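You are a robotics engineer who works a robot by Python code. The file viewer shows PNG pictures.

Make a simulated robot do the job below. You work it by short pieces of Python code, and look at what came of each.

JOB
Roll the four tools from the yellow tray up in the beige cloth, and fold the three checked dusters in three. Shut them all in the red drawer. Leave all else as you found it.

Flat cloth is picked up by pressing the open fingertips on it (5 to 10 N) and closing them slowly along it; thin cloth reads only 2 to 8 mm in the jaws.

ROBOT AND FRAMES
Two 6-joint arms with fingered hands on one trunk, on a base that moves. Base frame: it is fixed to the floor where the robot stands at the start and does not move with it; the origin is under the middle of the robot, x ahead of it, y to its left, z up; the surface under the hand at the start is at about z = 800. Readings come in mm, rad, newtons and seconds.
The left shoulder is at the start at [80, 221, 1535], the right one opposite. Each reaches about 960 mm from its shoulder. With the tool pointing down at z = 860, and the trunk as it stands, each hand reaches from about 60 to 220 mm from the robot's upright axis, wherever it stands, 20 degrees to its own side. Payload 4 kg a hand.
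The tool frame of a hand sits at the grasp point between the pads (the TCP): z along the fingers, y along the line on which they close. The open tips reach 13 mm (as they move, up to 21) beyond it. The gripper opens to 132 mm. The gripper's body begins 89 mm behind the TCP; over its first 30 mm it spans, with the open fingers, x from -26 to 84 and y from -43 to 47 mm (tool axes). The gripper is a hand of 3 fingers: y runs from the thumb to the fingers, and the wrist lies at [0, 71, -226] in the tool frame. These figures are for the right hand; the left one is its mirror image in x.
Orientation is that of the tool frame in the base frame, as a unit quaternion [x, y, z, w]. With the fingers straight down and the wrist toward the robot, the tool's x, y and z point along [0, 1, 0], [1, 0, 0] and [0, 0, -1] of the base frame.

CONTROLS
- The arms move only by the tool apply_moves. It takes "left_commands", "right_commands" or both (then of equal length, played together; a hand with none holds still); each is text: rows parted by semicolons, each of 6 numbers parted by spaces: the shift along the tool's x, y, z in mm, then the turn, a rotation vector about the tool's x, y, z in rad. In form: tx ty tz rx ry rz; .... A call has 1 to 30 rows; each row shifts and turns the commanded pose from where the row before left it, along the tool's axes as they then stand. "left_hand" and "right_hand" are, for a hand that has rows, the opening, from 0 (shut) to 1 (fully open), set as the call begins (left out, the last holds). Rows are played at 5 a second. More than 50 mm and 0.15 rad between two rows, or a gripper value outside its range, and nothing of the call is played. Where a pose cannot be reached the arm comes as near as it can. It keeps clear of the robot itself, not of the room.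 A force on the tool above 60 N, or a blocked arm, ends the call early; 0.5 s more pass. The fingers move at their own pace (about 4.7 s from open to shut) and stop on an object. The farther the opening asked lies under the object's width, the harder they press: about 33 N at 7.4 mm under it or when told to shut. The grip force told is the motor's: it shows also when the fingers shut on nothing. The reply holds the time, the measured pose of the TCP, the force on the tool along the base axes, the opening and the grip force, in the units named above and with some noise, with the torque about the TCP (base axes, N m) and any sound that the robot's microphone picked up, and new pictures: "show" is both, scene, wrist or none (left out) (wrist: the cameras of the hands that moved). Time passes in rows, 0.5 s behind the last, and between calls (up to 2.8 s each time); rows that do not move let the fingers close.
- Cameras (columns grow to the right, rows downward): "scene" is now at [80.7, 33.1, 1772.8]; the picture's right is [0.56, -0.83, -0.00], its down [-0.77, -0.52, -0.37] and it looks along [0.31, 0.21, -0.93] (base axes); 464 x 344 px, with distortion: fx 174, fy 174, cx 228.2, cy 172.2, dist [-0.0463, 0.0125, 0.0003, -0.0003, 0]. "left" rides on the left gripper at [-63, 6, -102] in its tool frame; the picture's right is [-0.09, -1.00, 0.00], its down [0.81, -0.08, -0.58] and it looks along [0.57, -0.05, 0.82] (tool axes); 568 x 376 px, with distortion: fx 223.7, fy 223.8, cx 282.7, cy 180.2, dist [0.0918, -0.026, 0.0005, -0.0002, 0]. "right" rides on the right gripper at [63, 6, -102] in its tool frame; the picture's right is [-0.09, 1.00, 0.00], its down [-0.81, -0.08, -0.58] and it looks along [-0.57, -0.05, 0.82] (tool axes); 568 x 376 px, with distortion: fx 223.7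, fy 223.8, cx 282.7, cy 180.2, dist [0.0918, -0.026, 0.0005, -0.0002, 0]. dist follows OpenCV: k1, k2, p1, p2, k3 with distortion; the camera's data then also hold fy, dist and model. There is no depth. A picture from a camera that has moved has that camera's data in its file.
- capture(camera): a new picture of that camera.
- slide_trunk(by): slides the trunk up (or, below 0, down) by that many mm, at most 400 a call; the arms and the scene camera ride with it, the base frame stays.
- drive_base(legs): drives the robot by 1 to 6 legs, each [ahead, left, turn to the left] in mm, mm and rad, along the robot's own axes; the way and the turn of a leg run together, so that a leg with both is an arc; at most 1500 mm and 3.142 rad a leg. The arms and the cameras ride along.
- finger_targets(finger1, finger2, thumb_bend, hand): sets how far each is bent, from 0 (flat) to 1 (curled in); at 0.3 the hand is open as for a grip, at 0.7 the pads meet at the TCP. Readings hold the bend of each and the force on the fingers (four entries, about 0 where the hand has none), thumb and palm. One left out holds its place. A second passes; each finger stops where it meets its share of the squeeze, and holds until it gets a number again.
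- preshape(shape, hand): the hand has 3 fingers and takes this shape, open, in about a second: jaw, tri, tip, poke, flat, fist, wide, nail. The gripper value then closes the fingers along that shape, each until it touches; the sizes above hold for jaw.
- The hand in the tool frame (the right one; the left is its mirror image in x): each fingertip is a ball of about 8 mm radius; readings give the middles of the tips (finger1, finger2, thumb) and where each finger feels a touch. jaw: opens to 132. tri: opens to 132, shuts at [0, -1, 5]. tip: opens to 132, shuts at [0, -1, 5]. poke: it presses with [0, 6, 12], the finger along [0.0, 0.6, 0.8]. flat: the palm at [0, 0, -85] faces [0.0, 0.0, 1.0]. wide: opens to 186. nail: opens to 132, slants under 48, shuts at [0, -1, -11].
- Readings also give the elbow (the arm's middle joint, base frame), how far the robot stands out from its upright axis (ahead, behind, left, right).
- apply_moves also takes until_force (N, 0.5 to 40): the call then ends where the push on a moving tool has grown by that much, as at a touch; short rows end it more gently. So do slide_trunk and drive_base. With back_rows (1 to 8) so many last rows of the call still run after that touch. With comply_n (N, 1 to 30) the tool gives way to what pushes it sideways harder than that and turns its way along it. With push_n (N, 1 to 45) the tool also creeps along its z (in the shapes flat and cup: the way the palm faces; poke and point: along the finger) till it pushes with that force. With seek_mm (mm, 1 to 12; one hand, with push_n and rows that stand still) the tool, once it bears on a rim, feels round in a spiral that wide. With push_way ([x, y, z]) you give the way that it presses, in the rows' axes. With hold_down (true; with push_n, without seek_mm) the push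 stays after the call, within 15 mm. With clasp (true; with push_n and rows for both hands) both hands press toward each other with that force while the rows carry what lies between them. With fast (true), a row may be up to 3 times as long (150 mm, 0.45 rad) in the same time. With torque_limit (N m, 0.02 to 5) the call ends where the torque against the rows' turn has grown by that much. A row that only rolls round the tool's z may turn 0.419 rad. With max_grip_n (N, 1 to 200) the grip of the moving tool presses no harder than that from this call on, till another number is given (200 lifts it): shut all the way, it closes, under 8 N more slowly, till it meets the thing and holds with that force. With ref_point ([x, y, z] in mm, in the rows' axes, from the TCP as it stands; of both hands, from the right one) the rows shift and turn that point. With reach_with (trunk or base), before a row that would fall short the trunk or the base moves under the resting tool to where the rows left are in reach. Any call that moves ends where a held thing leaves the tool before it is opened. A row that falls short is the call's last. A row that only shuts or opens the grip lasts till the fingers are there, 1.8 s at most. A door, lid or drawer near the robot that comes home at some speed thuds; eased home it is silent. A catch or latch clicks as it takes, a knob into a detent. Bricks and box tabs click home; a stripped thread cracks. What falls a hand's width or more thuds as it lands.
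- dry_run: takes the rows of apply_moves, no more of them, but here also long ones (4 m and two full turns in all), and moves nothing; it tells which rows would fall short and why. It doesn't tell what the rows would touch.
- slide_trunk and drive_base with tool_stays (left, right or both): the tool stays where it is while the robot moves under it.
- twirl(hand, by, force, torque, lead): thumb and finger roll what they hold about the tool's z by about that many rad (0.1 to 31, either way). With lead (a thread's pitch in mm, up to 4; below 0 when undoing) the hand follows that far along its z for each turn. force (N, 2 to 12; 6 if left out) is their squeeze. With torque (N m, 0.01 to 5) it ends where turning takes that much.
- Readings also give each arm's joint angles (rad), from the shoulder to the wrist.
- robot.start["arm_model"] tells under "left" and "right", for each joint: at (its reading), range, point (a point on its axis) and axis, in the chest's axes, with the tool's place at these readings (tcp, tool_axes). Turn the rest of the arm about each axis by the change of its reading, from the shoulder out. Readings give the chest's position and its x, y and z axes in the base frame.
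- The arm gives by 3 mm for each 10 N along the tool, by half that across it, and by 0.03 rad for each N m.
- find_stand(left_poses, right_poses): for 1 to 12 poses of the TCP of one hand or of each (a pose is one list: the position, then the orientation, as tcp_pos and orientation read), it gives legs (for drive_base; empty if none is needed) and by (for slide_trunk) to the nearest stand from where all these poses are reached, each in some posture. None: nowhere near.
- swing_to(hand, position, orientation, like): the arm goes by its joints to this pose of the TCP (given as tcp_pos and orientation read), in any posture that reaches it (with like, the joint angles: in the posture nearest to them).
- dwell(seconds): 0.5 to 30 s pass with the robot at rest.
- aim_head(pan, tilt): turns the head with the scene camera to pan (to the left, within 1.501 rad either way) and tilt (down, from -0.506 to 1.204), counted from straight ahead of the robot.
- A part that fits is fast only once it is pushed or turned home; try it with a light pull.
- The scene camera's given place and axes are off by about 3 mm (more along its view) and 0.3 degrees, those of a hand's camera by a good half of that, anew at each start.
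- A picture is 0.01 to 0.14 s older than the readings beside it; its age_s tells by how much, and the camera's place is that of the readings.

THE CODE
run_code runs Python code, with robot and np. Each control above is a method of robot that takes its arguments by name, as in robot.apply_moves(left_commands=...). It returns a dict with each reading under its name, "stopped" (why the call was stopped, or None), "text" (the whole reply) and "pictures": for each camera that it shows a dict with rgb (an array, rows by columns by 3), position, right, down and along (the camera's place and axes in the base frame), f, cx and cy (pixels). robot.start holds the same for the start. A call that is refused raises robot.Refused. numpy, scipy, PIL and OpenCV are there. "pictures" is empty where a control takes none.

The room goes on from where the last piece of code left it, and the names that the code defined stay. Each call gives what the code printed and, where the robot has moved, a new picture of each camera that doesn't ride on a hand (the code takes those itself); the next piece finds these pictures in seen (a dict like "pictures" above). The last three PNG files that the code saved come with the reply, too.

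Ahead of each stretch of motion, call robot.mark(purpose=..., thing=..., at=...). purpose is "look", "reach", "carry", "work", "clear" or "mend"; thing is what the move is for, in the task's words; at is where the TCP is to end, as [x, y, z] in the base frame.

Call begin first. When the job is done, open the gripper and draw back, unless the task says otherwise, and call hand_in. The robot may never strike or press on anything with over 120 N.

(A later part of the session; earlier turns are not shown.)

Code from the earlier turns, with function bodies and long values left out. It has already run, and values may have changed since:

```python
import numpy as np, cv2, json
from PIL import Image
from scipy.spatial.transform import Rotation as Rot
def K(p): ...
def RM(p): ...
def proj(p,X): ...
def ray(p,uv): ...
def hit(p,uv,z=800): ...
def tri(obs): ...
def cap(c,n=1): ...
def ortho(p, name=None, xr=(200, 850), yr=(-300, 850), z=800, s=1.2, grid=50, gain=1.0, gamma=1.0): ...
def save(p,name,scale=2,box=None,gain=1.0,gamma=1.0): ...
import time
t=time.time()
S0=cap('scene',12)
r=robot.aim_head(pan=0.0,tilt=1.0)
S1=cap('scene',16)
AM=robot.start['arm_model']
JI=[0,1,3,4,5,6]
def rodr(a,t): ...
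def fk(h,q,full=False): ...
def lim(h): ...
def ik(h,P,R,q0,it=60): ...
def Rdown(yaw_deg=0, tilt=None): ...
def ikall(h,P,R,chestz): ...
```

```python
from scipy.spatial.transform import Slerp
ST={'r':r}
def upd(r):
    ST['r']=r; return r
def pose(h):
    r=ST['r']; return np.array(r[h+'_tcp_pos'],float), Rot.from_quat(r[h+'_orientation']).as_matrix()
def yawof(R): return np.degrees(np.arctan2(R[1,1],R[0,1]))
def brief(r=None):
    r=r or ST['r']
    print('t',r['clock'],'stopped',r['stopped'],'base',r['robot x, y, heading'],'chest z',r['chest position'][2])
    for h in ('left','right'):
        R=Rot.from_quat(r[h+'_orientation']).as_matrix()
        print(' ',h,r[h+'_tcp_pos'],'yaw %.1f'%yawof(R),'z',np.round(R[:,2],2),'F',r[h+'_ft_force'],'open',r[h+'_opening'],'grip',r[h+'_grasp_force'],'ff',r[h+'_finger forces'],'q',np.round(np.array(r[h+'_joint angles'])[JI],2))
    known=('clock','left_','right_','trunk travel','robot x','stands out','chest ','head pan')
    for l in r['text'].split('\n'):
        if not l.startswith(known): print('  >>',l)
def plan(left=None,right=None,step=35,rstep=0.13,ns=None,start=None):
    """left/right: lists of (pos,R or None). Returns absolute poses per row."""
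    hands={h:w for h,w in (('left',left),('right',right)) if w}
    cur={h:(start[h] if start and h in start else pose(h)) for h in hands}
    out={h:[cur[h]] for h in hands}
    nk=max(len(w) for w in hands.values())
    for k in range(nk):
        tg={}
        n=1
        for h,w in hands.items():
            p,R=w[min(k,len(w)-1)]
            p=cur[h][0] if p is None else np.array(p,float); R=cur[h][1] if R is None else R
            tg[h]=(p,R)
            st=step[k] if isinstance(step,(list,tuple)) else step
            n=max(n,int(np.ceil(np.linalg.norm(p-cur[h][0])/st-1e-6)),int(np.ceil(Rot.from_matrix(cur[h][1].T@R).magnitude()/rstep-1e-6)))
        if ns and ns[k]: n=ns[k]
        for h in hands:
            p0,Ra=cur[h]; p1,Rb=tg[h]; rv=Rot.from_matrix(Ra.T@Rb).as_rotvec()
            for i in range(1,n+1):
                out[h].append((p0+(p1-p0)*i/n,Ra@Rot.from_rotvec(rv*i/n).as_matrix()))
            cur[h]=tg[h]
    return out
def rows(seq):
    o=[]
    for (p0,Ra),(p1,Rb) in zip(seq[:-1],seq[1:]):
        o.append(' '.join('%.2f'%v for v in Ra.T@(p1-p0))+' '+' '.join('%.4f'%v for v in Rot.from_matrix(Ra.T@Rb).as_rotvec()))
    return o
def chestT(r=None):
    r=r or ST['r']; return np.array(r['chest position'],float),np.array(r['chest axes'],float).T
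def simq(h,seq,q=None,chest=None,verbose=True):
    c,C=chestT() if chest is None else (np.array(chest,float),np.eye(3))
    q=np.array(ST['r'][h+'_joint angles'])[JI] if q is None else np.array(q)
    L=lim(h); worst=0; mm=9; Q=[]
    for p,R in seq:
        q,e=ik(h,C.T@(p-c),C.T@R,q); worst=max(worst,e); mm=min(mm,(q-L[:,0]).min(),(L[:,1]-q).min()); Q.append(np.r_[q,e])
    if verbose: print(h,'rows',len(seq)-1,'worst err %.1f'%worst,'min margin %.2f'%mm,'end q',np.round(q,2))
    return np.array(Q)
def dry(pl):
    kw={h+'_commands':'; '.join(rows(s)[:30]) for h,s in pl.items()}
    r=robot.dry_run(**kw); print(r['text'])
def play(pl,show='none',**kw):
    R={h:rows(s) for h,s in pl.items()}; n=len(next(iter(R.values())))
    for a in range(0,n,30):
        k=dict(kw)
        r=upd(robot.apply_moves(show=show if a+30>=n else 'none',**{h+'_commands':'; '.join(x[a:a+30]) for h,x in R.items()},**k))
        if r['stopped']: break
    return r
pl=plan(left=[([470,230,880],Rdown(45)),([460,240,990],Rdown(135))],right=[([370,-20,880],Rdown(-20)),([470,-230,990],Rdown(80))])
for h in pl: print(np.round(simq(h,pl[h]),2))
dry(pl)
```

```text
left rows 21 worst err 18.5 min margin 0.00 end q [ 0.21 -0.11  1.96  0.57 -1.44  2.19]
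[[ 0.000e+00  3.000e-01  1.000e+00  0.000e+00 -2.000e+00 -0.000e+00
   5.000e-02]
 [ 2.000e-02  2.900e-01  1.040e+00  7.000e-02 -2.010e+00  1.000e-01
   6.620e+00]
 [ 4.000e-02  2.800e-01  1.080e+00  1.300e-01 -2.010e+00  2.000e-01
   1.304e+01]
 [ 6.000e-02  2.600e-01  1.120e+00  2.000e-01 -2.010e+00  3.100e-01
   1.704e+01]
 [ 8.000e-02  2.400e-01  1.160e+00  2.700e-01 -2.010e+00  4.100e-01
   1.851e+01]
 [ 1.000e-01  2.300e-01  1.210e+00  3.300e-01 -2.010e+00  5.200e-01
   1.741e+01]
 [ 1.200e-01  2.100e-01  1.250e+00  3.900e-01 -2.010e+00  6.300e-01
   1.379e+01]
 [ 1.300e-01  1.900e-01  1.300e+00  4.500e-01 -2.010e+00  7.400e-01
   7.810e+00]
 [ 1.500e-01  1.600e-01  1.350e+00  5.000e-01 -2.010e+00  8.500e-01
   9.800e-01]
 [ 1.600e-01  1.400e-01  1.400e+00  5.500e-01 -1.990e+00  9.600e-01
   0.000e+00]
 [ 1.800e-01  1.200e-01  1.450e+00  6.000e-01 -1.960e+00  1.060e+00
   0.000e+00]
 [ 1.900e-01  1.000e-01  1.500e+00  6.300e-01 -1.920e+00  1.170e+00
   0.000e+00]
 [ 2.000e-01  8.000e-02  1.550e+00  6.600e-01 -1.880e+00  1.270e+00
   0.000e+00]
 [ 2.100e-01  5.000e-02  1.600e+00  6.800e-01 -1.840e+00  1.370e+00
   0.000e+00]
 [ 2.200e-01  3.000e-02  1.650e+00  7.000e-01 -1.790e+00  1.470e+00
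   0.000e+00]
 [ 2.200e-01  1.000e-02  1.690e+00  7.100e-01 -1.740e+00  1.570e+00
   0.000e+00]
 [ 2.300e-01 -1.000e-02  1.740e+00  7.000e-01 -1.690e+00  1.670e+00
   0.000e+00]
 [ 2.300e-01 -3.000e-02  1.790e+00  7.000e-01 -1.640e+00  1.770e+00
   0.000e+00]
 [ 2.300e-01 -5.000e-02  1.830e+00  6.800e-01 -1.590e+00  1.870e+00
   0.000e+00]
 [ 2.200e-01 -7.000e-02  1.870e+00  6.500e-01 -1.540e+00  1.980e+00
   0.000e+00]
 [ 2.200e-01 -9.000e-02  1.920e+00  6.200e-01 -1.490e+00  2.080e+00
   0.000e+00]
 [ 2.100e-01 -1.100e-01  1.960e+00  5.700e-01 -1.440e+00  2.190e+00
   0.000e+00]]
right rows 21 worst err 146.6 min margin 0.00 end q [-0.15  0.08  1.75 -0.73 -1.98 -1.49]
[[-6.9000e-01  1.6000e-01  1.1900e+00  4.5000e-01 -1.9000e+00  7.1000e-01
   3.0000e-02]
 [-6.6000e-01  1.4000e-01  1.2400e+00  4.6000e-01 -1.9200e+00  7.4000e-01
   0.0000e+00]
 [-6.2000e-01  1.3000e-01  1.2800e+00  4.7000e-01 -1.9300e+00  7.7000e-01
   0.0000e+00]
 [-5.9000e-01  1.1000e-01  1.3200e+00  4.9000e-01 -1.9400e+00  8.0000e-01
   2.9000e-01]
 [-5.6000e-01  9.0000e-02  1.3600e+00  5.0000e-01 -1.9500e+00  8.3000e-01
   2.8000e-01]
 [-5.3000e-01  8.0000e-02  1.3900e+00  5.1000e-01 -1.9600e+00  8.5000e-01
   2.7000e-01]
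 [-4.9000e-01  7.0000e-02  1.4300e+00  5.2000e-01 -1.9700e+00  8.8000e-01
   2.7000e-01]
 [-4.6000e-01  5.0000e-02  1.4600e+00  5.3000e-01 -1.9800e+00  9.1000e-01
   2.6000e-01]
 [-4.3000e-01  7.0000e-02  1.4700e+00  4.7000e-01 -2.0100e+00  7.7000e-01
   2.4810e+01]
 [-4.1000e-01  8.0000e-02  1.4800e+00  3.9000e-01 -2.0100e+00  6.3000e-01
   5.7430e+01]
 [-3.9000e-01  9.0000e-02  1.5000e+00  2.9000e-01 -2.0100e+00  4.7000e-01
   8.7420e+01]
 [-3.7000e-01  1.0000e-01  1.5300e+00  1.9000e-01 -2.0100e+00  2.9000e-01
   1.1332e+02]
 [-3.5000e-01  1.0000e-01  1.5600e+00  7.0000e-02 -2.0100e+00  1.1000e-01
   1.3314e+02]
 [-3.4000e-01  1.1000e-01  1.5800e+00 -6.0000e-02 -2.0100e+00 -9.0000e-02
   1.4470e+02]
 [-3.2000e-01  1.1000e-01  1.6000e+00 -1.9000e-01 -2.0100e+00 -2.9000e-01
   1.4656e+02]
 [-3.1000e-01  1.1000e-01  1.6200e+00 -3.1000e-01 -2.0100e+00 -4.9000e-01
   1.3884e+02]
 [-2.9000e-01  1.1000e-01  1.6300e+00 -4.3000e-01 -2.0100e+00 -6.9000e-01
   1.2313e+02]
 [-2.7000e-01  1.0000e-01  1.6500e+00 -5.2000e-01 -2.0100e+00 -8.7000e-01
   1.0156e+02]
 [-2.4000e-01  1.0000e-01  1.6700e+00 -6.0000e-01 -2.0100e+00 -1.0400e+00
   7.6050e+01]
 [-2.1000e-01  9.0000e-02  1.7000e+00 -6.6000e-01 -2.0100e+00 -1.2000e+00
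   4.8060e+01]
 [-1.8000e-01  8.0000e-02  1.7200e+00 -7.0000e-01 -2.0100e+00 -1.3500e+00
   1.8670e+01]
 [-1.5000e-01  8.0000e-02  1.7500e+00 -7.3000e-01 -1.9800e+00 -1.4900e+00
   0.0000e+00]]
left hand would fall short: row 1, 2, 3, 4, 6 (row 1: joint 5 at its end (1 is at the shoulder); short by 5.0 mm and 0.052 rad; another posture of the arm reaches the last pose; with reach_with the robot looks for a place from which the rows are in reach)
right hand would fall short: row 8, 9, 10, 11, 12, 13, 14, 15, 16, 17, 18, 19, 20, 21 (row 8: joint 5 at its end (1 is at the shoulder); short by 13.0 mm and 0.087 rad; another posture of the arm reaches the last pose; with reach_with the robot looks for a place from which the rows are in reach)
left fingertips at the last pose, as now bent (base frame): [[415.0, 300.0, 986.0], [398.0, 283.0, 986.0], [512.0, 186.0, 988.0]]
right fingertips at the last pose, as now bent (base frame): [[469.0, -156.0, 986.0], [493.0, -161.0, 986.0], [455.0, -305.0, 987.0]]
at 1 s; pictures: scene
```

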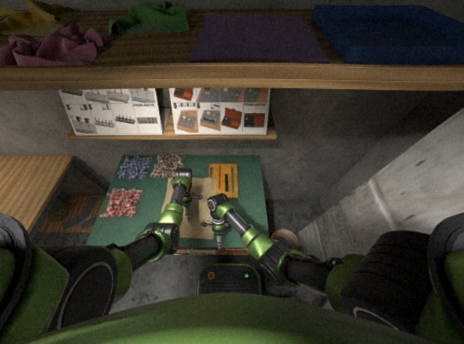

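```python
np.set_printoptions(suppress=True,linewidth=170)
def qnow(h): return np.array(ST['r'][h+'_joint angles'])[JI]
def jplan(tg,step=42,rstep=0.135,lift=0,nmin=2):
    """tg: {hand:(pos,R,seed)} joint-space path, ends exactly at the target"""
    c,C=chestT(); info={}
    for h,(p,R,seed) in tg.items():
        qa=qnow(h); qb,e=ik(h,C.T@(np.array(p)-c),C.T@R,qa if seed is None else seed,200)
        assert e<1,(h,e,qb); info[h]=(qa,qb)
    def gen(n):
        out={}
        for h,(qa,qb) in info.items():
            p0,R0=pose(h); pf,Rf=fk(h,qa); dp=p0-(C@pf+c); dR=Rot.from_matrix(R0@(C@Rf).T).as_rotvec(); s=[]
            for i in range(n+1):
                u=i/n; pf,Rf=fk(h,qa+(qb-qa)*u)
                s.append((C@pf+c+dp*(1-u)+np.array([0,0,lift*np.sin(np.pi*u)]),Rot.from_rotvec(dR*(1-u)).as_matrix()@C@Rf))
            out[h]=s
        return out
    for n in range(nmin,90):
        o=gen(n)
        if all(np.linalg.norm(a[0]-b[0])<=step and Rot.from_matrix(a[1].T@b[1]).magnitude()<=rstep for s in o.values() for a,b in zip(s[:-1],s[1:])): return o
def tips(p,R,half=75): return np.array([p+R@np.array(v) for v in ([12,half,13],[-12,half,13],[0,-half,13])])
pl=jplan({'left':([420,250,1010],Rdown(-150),[0,0,1.8,-.5,-1.2,-2.4]),'right':([450,-190,1010],Rdown(105),[0,0,1.8,-.7,-1.6,-1.8])},rstep=0.145)
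for h in pl:
    simq(h,pl[h]); print(np.round([np.r_[p,tips(p,R)[:,2].min(),yawof(R)] for p,R in pl[h][::2]]))
dry(pl)
```

```text
left rows 20 worst err 0.0 min margin 0.01 end q [-0.02 -0.25  2.15 -0.36 -1.29 -2.6 ]
[[ 478.  222.  836.  823.    0.]
 [ 492.  206.  841.  818.  -12.]
 [ 500.  191.  853.  820.  -25.]
 [ 500.  179.  868.  827.  -40.]
 [ 494.  172.  885.  838.  -57.]
 [ 483.  169.  902.  854.  -75.]
 [ 469.  173.  920.  874.  -93.]
 [ 455.  184.  938.  897. -109.]
 [ 441.  201.  958.  925. -124.]
 [ 429.  223.  981.  958. -138.]
 [ 420.  250. 1010.  997. -150.]]
right rows 20 worst err 0.0 min margin 0.11 end q [-0.27 -0.02  1.93 -0.73 -1.83 -1.78]
[[ 337.   49.  836.  823.   -0.]
 [ 372.   46.  846.  824.   10.]
 [ 402.   39.  860.  830.   20.]
 [ 427.   28.  877.  840.   32.]
 [ 445.   13.  894.  853.   44.]
 [ 458.   -8.  912.  869.   57.]
 [ 466.  -35.  929.  888.   69.]
 [ 469.  -67.  947.  911.   80.]
 [ 467. -104.  966.  936.   90.]
 [ 461. -145.  986.  965.   98.]
 [ 450. -190. 1010.  997.  105.]]
every row is in reach
left fingertips at the last pose, as now bent (base frame): [[348.0, 223.0, 1005.0], [360.0, 202.0, 1005.0], [483.0, 287.0, 1007.0]]
right fingertips at the last pose, as now bent (base frame): [[417.0, -123.0, 1006.0], [441.0, -117.0, 1006.0], [467.0, -264.0, 1006.0]]
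at 1 s; pictures: scene
```

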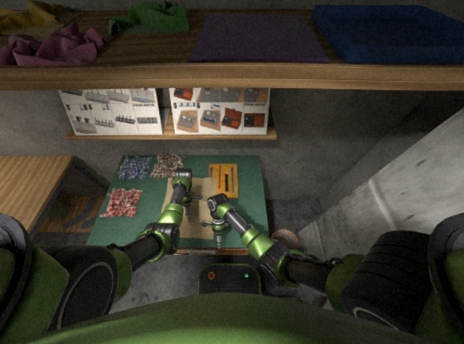

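```python
pl=jplan({'left':([420,250,1010],Rdown(-150),[0,0,1.8,-.5,-1.2,-2.4]),'right':([450,-190,1010],Rdown(105),[0,0,1.8,-.7,-1.6,-1.8])},rstep=0.145,lift=25)
robot.mark(purpose='reach',thing='beige cloth',at=[420,550,1010])
r=play(pl); brief()
SA=cap('scene',10); LA=cap('left',5); RA=cap('right',5)
r=upd(robot.drive_base(legs=[[0,300,0]])); brief()
SB=cap('scene',16); LB=cap('left',6); RB=cap('right',6)
save(SB,'s.png',3,gain=1.4,gamma=0.8); save(LB,'l.png'); save(RB,'r.png')
```

```text
t 6.8 stopped None base [2.8, 4.0, 0.001] chest z 1535.1
  left [417.7, 248.9, 1010.3] yaw -150.1 z [ 0. -0. -1.] F [-0.2, -0.3, -0.3] open 131.9 grip 0.1 ff [0.0, 0.0, 0.2, 0.1, 0.1, 0.0] q [-0.03 -0.26  2.16 -0.35 -1.29 -2.6 ]
  right [447.9, -191.0, 1010.6] yaw 104.9 z [ 0.  0. -1.] F [-0.1, 0.0, 0.1] open 131.9 grip 0.1 ff [0.1, 0.0, 0.1, 0.1, 0.0, 0.1] q [-0.27 -0.03  1.94 -0.73 -1.83 -1.78]
  >> left joints allow a turn about the tool's z of: [0.175, -1.222]
  >> right joints allow a turn about the tool's z of: [0.175, -1.222]
t 9.1 stopped None base [-2.5, 298.8, -0.001] chest z 1535.1
  left [418.2, 543.7, 1011.4] yaw -150.1 z [ 0.  0. -1.] F [-0.1, 0.4, -0.1] open 131.9 grip 0.1 ff [0.0, 0.0, 0.0, 0.0, 0.0, 0.1] q [-0.02 -0.26  2.16 -0.35 -1.29 -2.6 ]
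  right [447.9, 103.5, 1010.1] yaw 104.8 z [ 0.01  0.   -1.  ] F [-0.2, -0.1, -0.6] open 131.9 grip 0.1 ff [0.0, 0.0, 0.0, 0.0, 0.0, 0.1] q [-0.27 -0.03  1.94 -0.73 -1.83 -1.78]
at 9 s; pictures: scene, s.png, l.png, r.png
```

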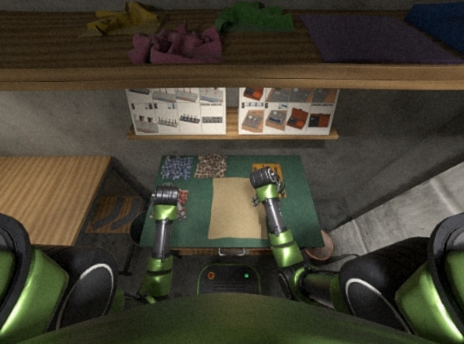

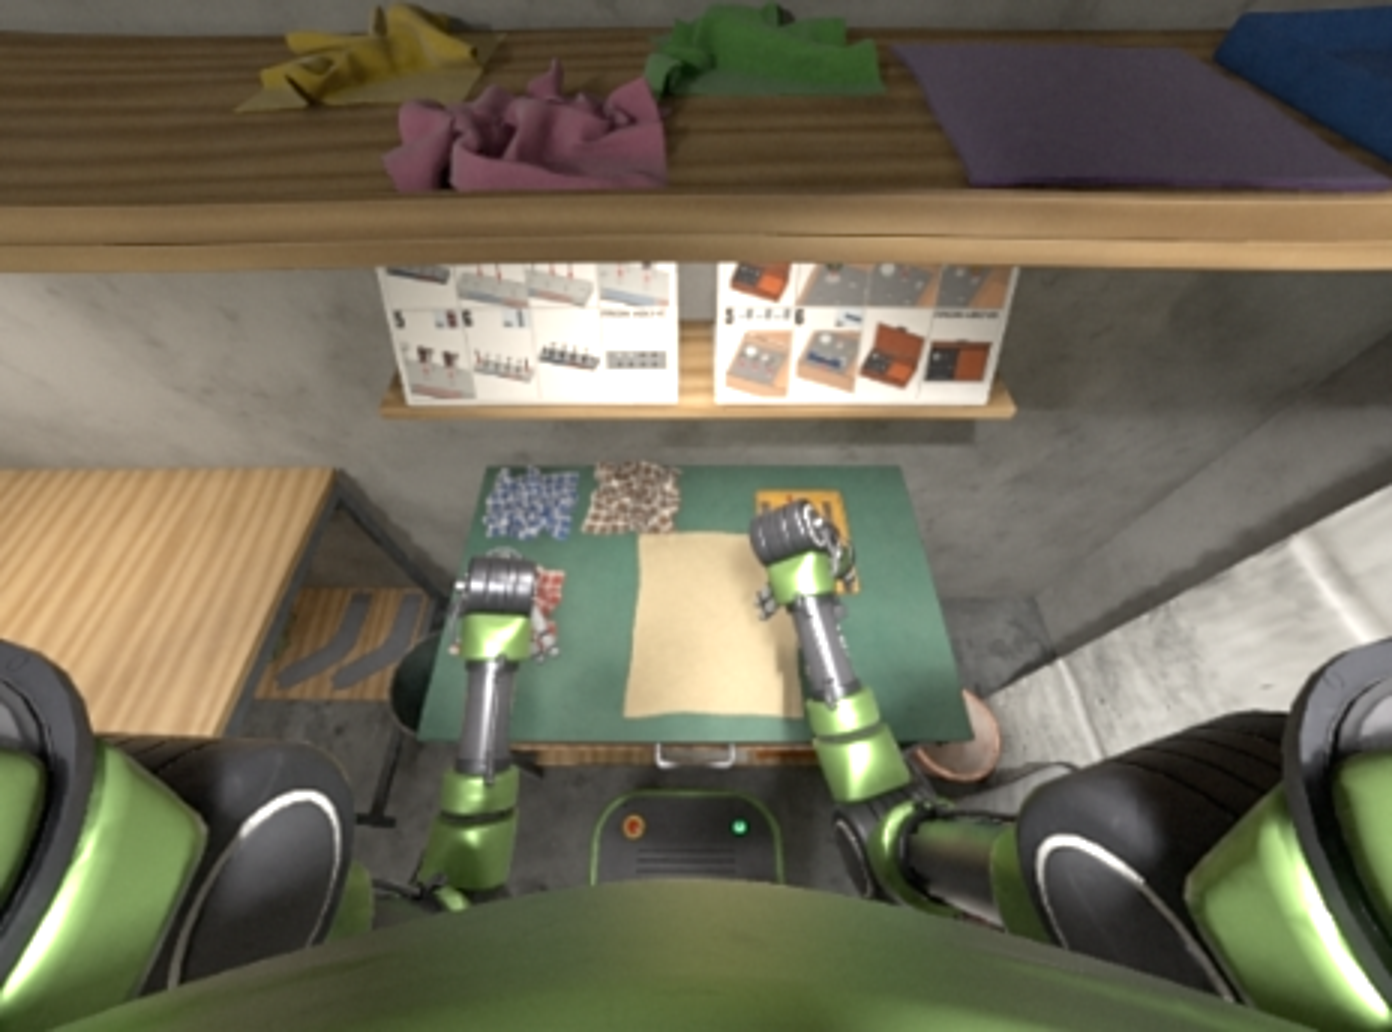

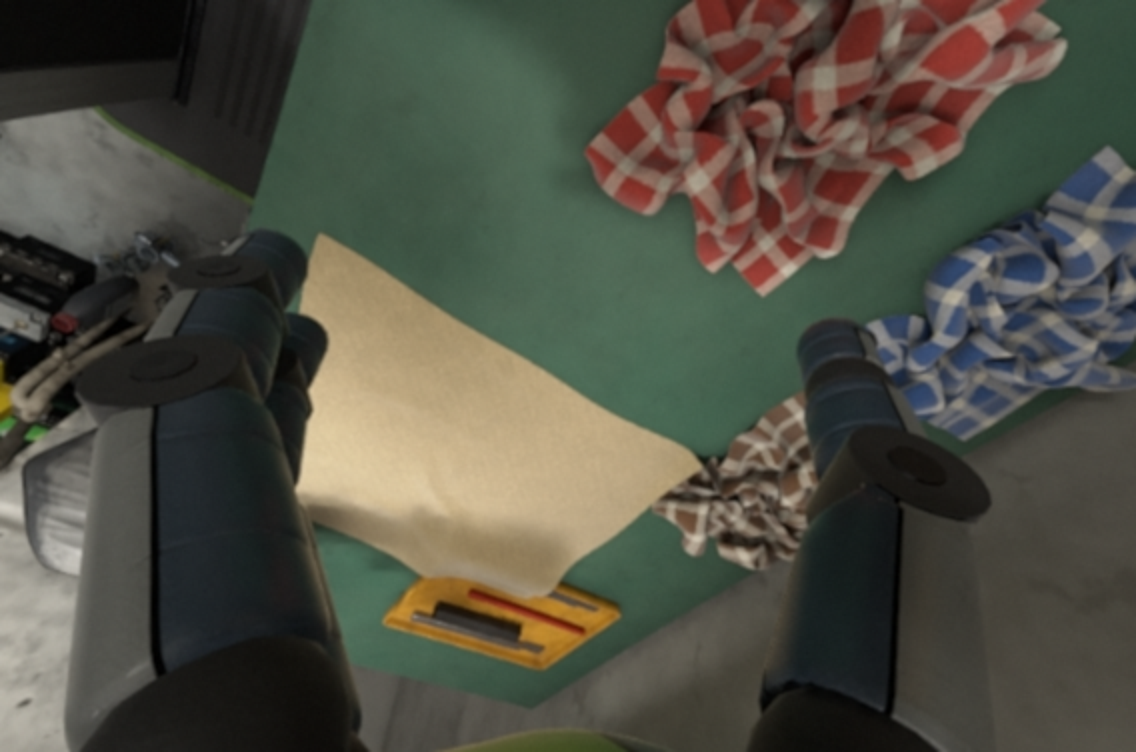

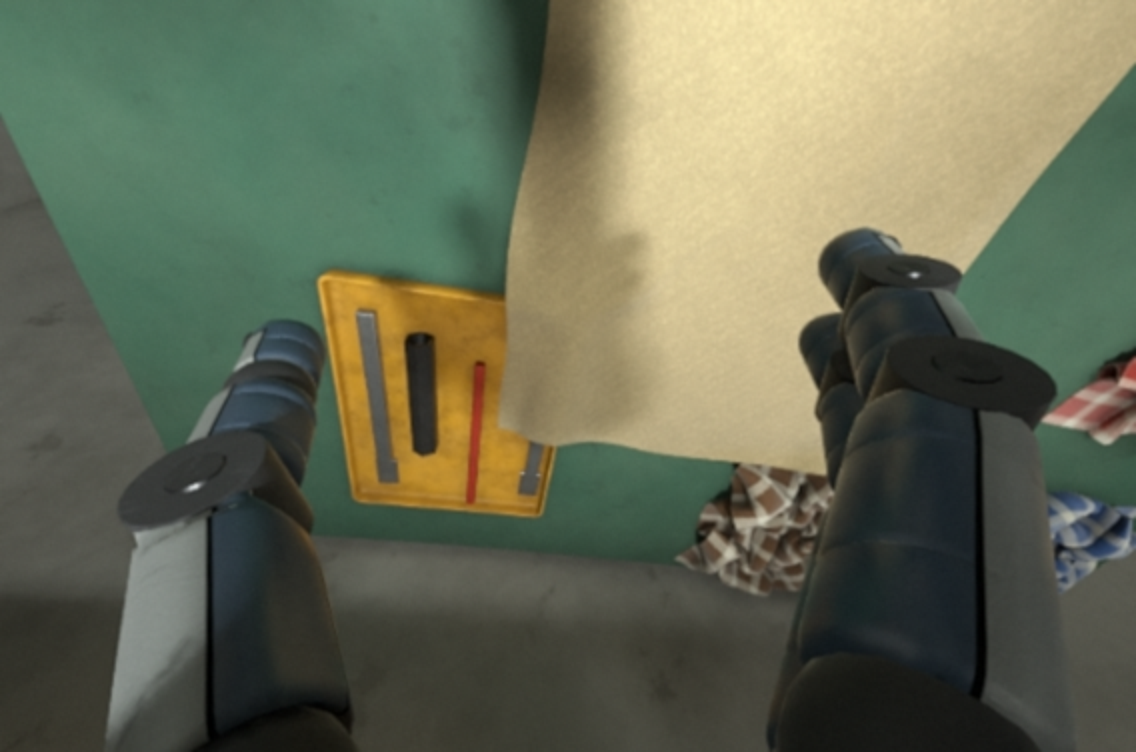

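```python
ortho(RB,'o.png',xr=(480,900),yr=(-120,420),z=803,s=2.4,gain=1.2,gamma=0.85)
ortho(LB,'o2.png',xr=(280,900),yr=(250,800),z=805,s=2.0,gain=1.4,gamma=0.85)
save(SB,'s.png',10,box=(160,215,300,275),gain=1.6,gamma=0.8)
print('ledge L',tri([(S1,(203/3,408/3)),(SB,(381/3,408/3))]))
print('ledge R',tri([(S1,(830/3,406/3)),(SB,(1016/3,407/3))]))
print('table far R',tri([(S1,(779/3,465/3)),(SB,(901/3,465/3))]))
print('side table',tri([(S1,(219/3,466/3)),(SB,(334/3,467/3))]))
print('purple',tri([(S1,(570/3,181/3)),(SB,(969/3,181/3))]))
print('table near corners',hit(SB,[(418/3,740/3),(972/3,739/3)]))
```

```text
ledge L (array([ 687.33182563,  777.03442954, 1193.10426766]), [0.17815308666575974, 0.17852808428911035])
ledge R (array([ 677.64288876, -221.84420712, 1203.87117091]), [0.028759964375675198, 0.024016264542625204])
table far R (array([ 877.30915069, -223.17452791,  804.59167448]), [0.010687572878726539, 0.012338540910959579])
side table (array([ 887.0468422 , 1161.47525504,  789.17465076]), [0.11622165046107648, 0.11757150597588588])
purple (array([ 510.37111925,   85.26382505, 1603.29765136]), [0.40412496093505484, 0.4169110301629486])
table near corners [[ 259.70206121  771.57230098  800.        ]
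 [ 261.28957513 -218.12109131  800.        ]]
at 9 s; pictures: o.png, o2.png, s.png
```

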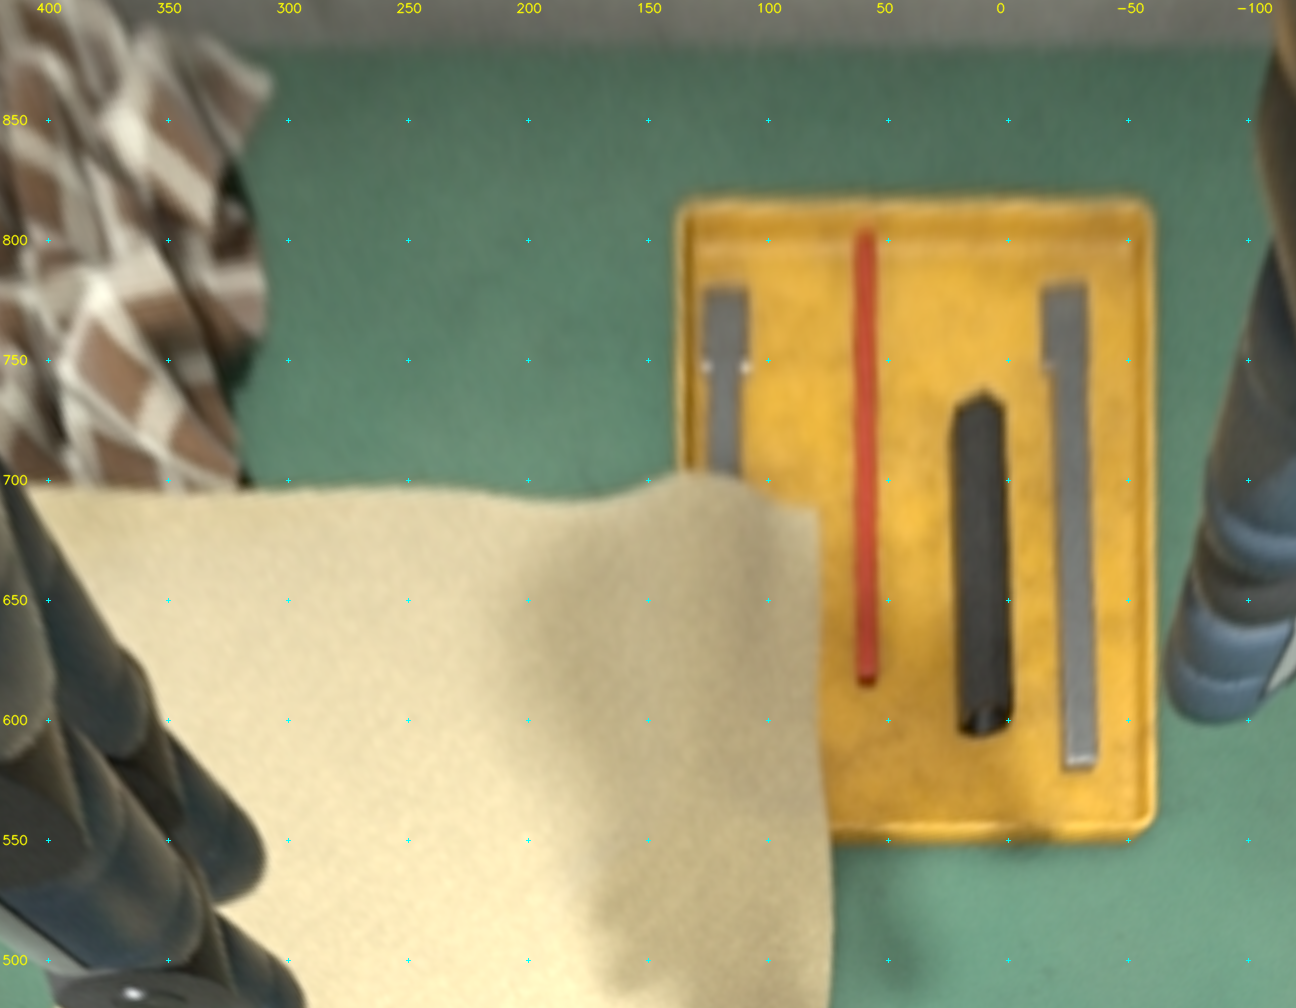

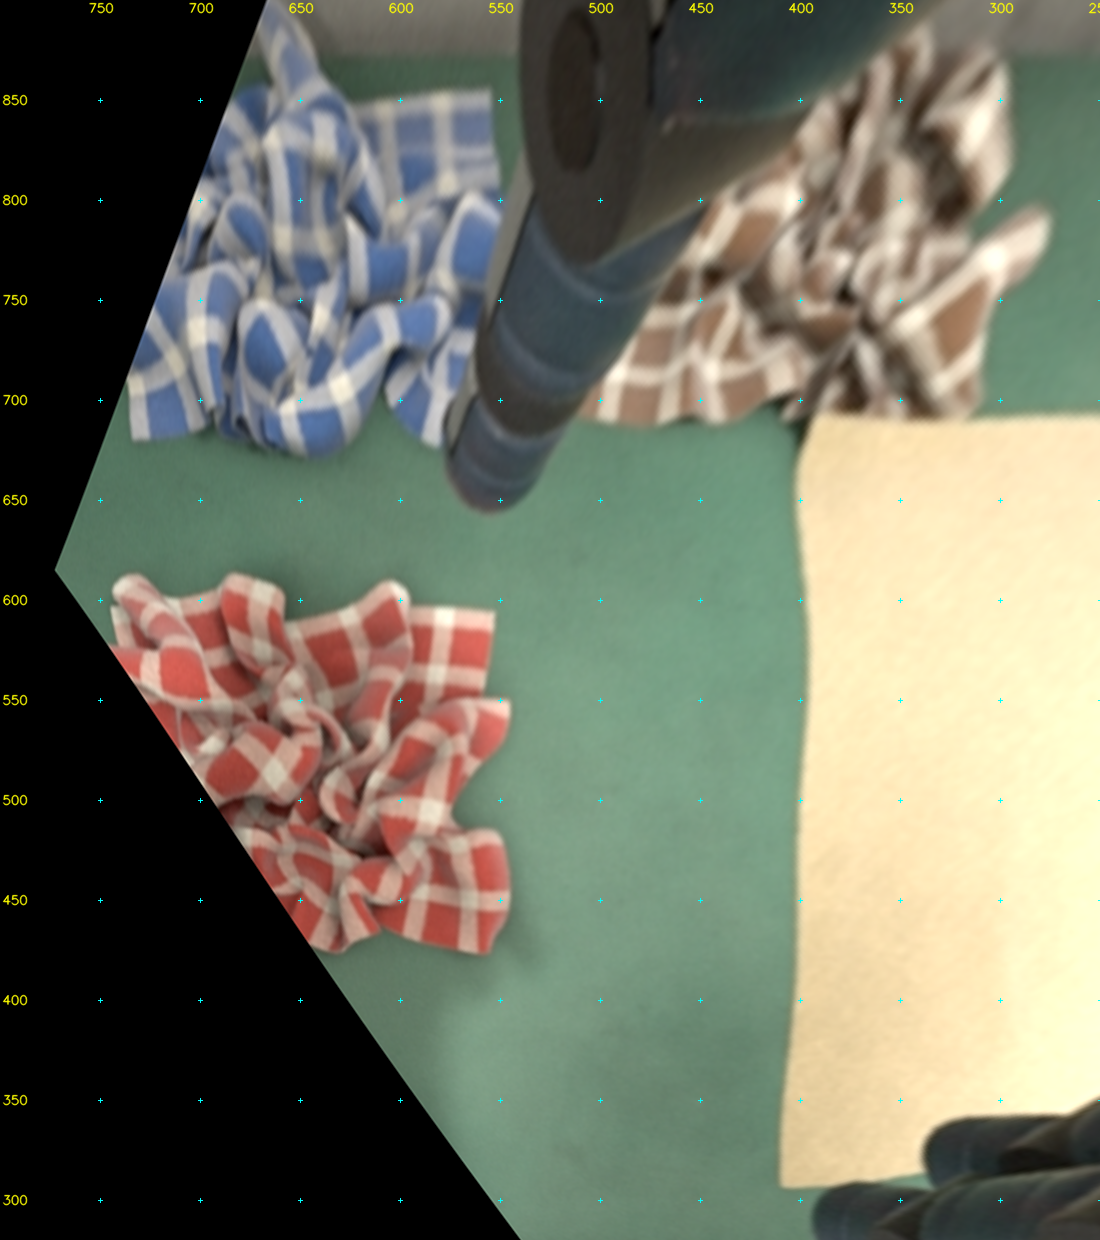

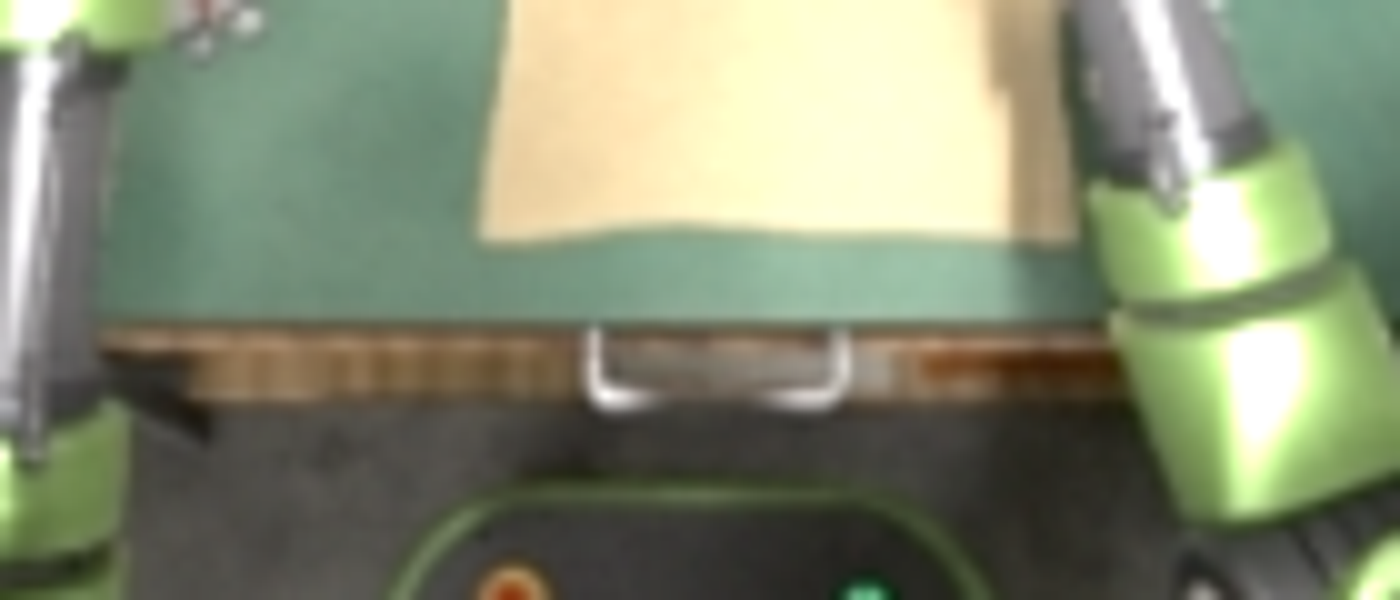

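```python
seedL=[0,0,1.8,-.5,-1.2,-2.4]; seedR=[0,0,1.8,-.7,-1.6,-1.8]
def Rp(yaw,pitch=0,roll=0):
    # pitch>0: fingers point forward (+x); roll>0: fingers point left (+y)
    return Rot.from_euler('x',roll,degrees=True).as_matrix()@Rot.from_euler('y',-pitch,degrees=True).as_matrix()@Rdown(yaw)
def chk(h,p,R,chest,seed=None):
    q,e=ik(h,np.array(p,float)-np.array(chest),R,seed if seed is not None else (seedL if h=='left' else seedR),150)
    L=lim(h); m=np.minimum(q-L[:,0],L[:,1]-q)
    return ('ok %.2f(j%d)'%(m.min(),m.argmin()) if e<1 else 'NO %3.0f(j%d)'%(e,m.argmin()))
T=[('right',[680,-27,810],Rp(90)),('right',[680,-27,870],Rp(90)),('right',[705,58,810],Rp(90)),('right',[680,118,810],Rp(90)),('right',[680,118,870],Rp(90)),('right',[590,325,815],Rp(180)),('right',[590,325,870],Rp(180)),
('left',[500,372,812],Rp(180)),('left',[475,457,812],Rp(180)),('left',[665,420,812],Rp(180)),('right',[665,230,812],Rp(180)),('left',[320,400,830],Rp(180)),('right',[320,250,830],Rp(180)),('left',[320,400,830],Rp(180,45)),('left',[550,400,830],Rp(180,45)),('left',[550,400,830],Rp(180,-30)),('left',[350,400,830],Rp(180,-30))]
for cz in [1420,1390,1360,1330,1300]:
    print(cz,[chk(h,p,R,[-2,296,cz]) for h,p,R in T])
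```

```text
1420 ['ok 0.37(j2)', 'ok 0.51(j4)', 'NO  23(j2)', 'NO   5(j2)', 'ok 0.39(j4)', 'ok 0.50(j5)', 'ok 0.43(j5)', 'ok 0.32(j5)', 'ok 0.07(j5)', 'ok 0.11(j5)', 'ok 0.26(j5)', 'ok 0.46(j2)', 'ok 0.53(j2)', 'ok 0.53(j1)', 'ok 0.95(j1)', 'ok 0.08(j5)', 'ok 0.20(j5)']
1390 ['ok 0.61(j4)', 'ok 0.44(j4)', 'NO   4(j2)', 'ok 0.50(j4)', 'ok 0.31(j4)', 'ok 0.46(j5)', 'ok 0.40(j5)', 'ok 0.29(j5)', 'ok 0.06(j5)', 'ok 0.09(j5)', 'ok 0.23(j5)', 'ok 0.37(j2)', 'ok 0.44(j2)', 'ok 0.50(j1)', 'ok 0.89(j2)', 'ok 0.08(j5)', 'ok 0.19(j5)']
1360 ['ok 0.51(j4)', 'ok 0.37(j4)', 'ok 0.51(j2)', 'ok 0.39(j4)', 'ok 0.24(j4)', 'ok 0.43(j5)', 'ok 0.37(j5)', 'ok 0.27(j5)', 'ok 0.05(j5)', 'ok 0.08(j5)', 'ok 0.20(j5)', 'ok 0.29(j2)', 'ok 0.36(j2)', 'ok 0.47(j1)', 'ok 0.79(j2)', 'ok 0.07(j5)', 'ok 0.19(j5)']
1330 ['ok 0.44(j4)', 'ok 0.31(j4)', 'ok 0.43(j4)', 'ok 0.31(j4)', 'ok 0.18(j4)', 'ok 0.40(j5)', 'ok 0.34(j5)', 'ok 0.24(j5)', 'ok 0.04(j5)', 'ok 0.06(j5)', 'ok 0.18(j5)', 'ok 0.21(j2)', 'ok 0.29(j2)', 'ok 0.42(j2)', 'ok 0.69(j2)', 'ok 0.07(j5)', 'ok 0.18(j4)']
1300 ['ok 0.37(j4)', 'ok 0.25(j4)', 'ok 0.35(j4)', 'ok 0.24(j4)', 'ok 0.12(j4)', 'ok 0.37(j5)', 'ok 0.32(j5)', 'ok 0.22(j5)', 'ok 0.03(j5)', 'ok 0.05(j5)', 'ok 0.17(j5)', 'ok 0.13(j2)', 'ok 0.22(j2)', 'ok 0.32(j2)', 'ok 0.60(j2)', 'ok 0.07(j5)', 'ok 0.08(j4)']
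at 9 s; pictures: none, as the robot has not moved
```

```python
robot.mark(purpose='reach',thing='beige cloth',at=[505,372,836])
pl=plan(left=[([505,372,1008],Rp(180))],right=[([520,0,1045],Rp(95))])
for h in pl: simq(h,pl[h])
r=play(pl,right_hand=0.32); brief()
r=upd(robot.slide_trunk(by=-175)); brief()
SC=cap('scene',12); LC=cap('left',5); RC=cap('right',5)
save(SC,'s.png',3,gain=1.4,gamma=0.8); save(LC,'l.png'); save(RC,'r.png')
```

```text
left rows 6 worst err 0.0 min margin 0.24 end q [-0.38  0.02  1.87 -0.25 -1.24 -2.76]
right rows 6 worst err 0.0 min margin 0.18 end q [ 0.    0.18  1.79 -0.72 -1.82 -1.9 ]
t 10.9 stopped None base [2.3, 298.4, 0.003] chest z 1535.1
  left [505.4, 374.0, 1008.4] yaw 179.8 z [-0. -0. -1.] F [-0.2, 0.1, -0.6] open 131.9 grip 0.1 ff [0.0, 0.1, 0.0, 0.1, 0.0, 0.0] q [-0.39  0.02  1.88 -0.26 -1.24 -2.76]
  right [519.9, 2.1, 1045.0] yaw 94.9 z [-0.01  0.   -1.  ] F [-0.2, 0.1, -0.1] open 38.9 grip 0.0 ff [0.1, 0.0, 0.1, 0.0, 0.0, 0.1] q [ 0.01  0.18  1.8  -0.72 -1.82 -1.91]
  >> left joints allow a turn about the tool's z of: [0.175, -1.396]
  >> right joints allow a turn about the tool's z of: [0.175, -1.047]
t 13.5 stopped None base [2.3, 298.4, 0.003] chest z 1359.5
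  left [504.6, 374.5, 834.1] yaw 180.0 z [ 0.   -0.01 -1.  ] F [0.3, -0.6, -0.4] open 131.9 grip 0.1 ff [0.0, 0.1, 0.0, 0.0, 0.0, 0.1] q [-0.39  0.01  1.89 -0.26 -1.25 -2.76]
  right [519.6, 2.0, 871.2] yaw 94.9 z [-0.01 -0.   -1.  ] F [0.7, 0.1, -0.1] open 41.5 grip 0.1 ff [0.0, 0.0, 0.0, 0.0, 0.1, 0.0] q [ 0.01  0.18  1.8  -0.72 -1.82 -1.91]
at 13 s; pictures: scene, s.png, l.png, r.png
```

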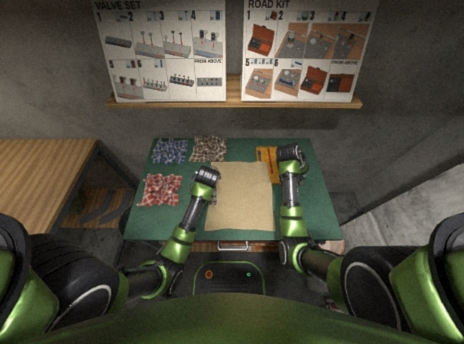

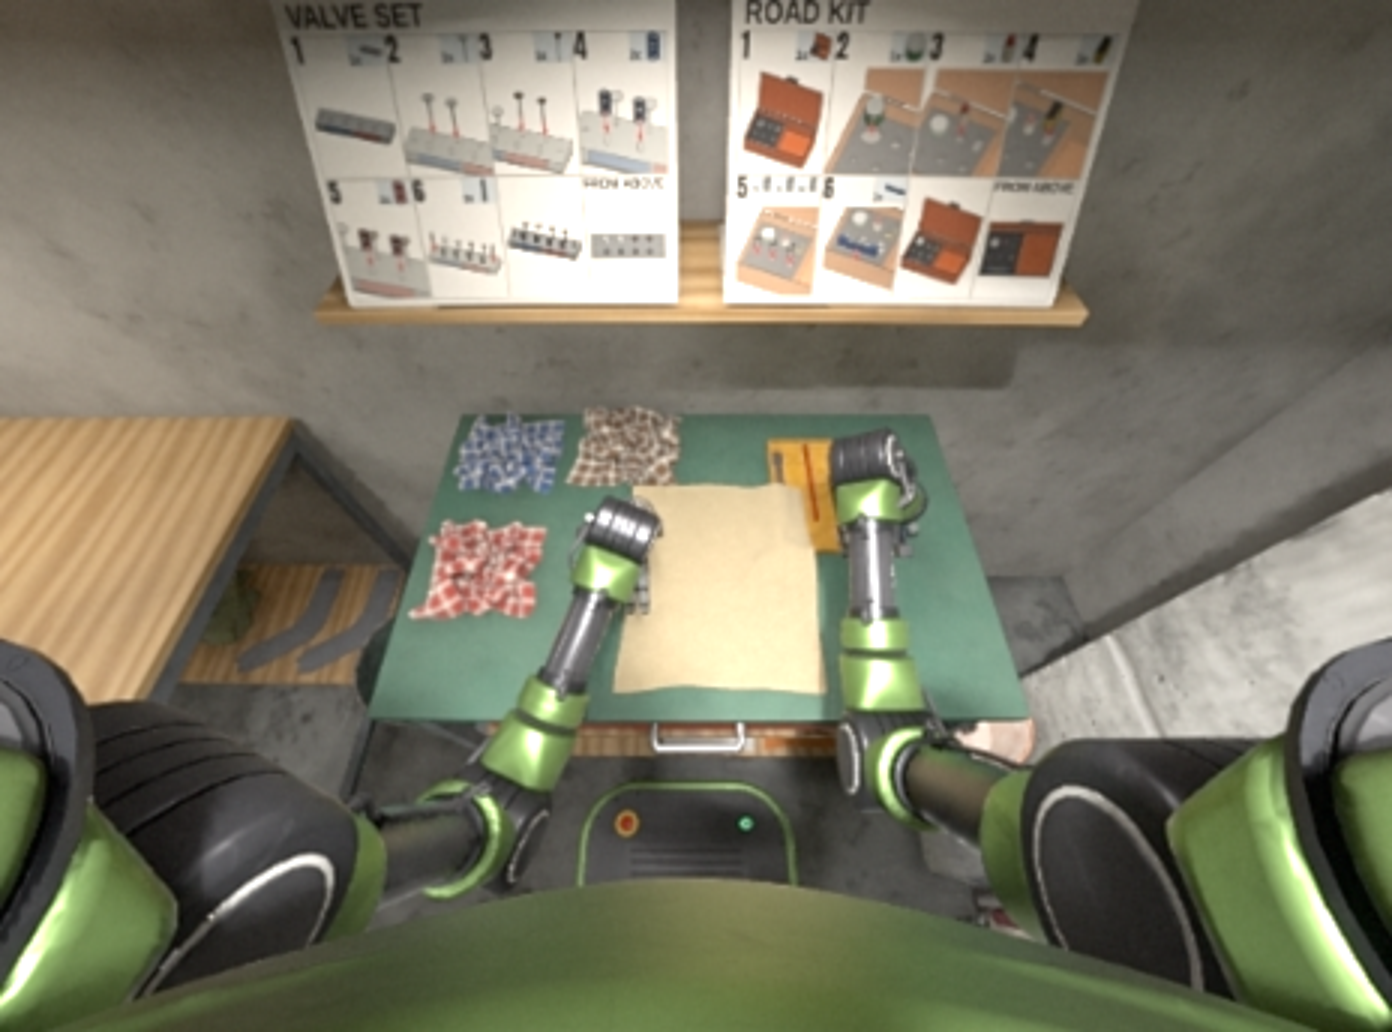

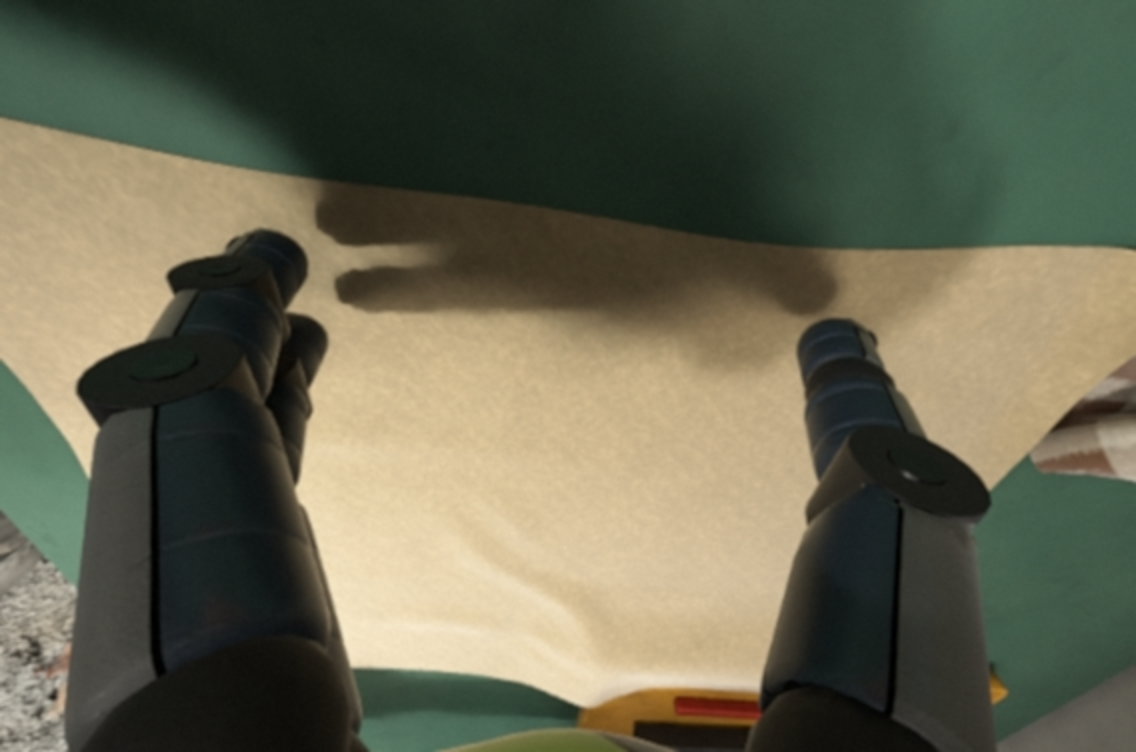

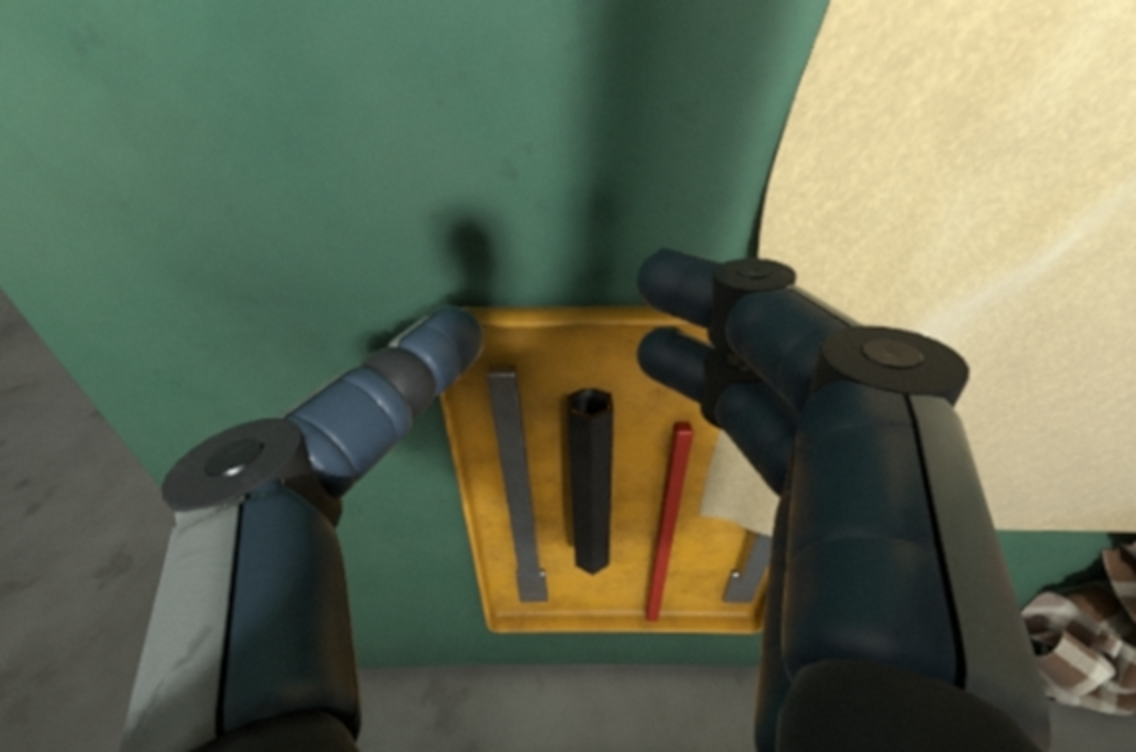

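```python
robot.mark(purpose='work',thing='beige cloth',at=[480,460,812])
p,R=pose('left')
r=play(plan(left=[([505,374,806],Rp(180))],step=5),until_force=3.5); brief()
p,R=pose('left')
r=play(plan(left=[(p+[-24,88,0],Rp(180))],step=10),push_n=5); brief()
S=cap('scene',12); L=cap('left',4); Rr=cap('right',4)
ortho(S,'o.png',xr=(230,900),yr=(-230,800),s=1.3,gain=1.2,gamma=0.85); save(L,'l.png'); save(Rr,'r.png')
```

```text
t 15.2 stopped stopped in row 6 (left hand): the force on the tool changed by as much as was asked; the commanded pose now lies on the row's line, as far along as the tool got base [2.3, 298.4, 0.003] chest z 1359.7
  left [505.3, 374.0, 813.8] yaw -180.0 z [-0.  0. -1.] F [-0.1, 0.1, 0.2] open 131.9 grip 0.1 ff [0.0, 0.0, 0.0, 0.0, 0.0, 0.0] q [-0.39  0.01  1.83 -0.27 -1.2  -2.74]
  right [519.8, 2.0, 870.4] yaw 94.9 z [-0.01 -0.   -1.  ] F [0.3, -0.4, 0.0] open 41.5 grip 0.2 ff [0.0, 0.0, 0.0, 0.0, 0.1, 0.0] q [ 0.01  0.18  1.8  -0.72 -1.82 -1.91]
  >> left joints allow a turn about the tool's z of: [0.175, -1.396]
  >> stopped in row 6 (left hand): the force on the tool changed by as much as was asked; the commanded pose now lies on the row's line, as far along as the tool got
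t 17.9 stopped None base [2.2, 298.4, 0.003] chest z 1359.8
  left [482.3, 460.2, 813.1] yaw -180.0 z [ 0.01 -0.01 -1.  ] F [1.3, -2.7, 6.0] open 131.1 grip 0.0 ff [0.3, 0.7, 0.1, 0.1, 0.0, 0.0] q [-0.17 -0.12  1.96 -0.12 -1.15 -2.96]
  right [519.3, 1.7, 870.4] yaw 94.9 z [-0.01  0.   -1.  ] F [0.5, -0.4, -0.1] open 41.5 grip 0.1 ff [0.0, 0.0, 0.0, 0.1, 0.1, 0.0] q [ 0.01  0.18  1.8  -0.72 -1.82 -1.91]
  >> left joints allow a turn about the tool's z of: [0.0, -1.571]
at 18 s; pictures: scene, o.png, l.png, r.png
```

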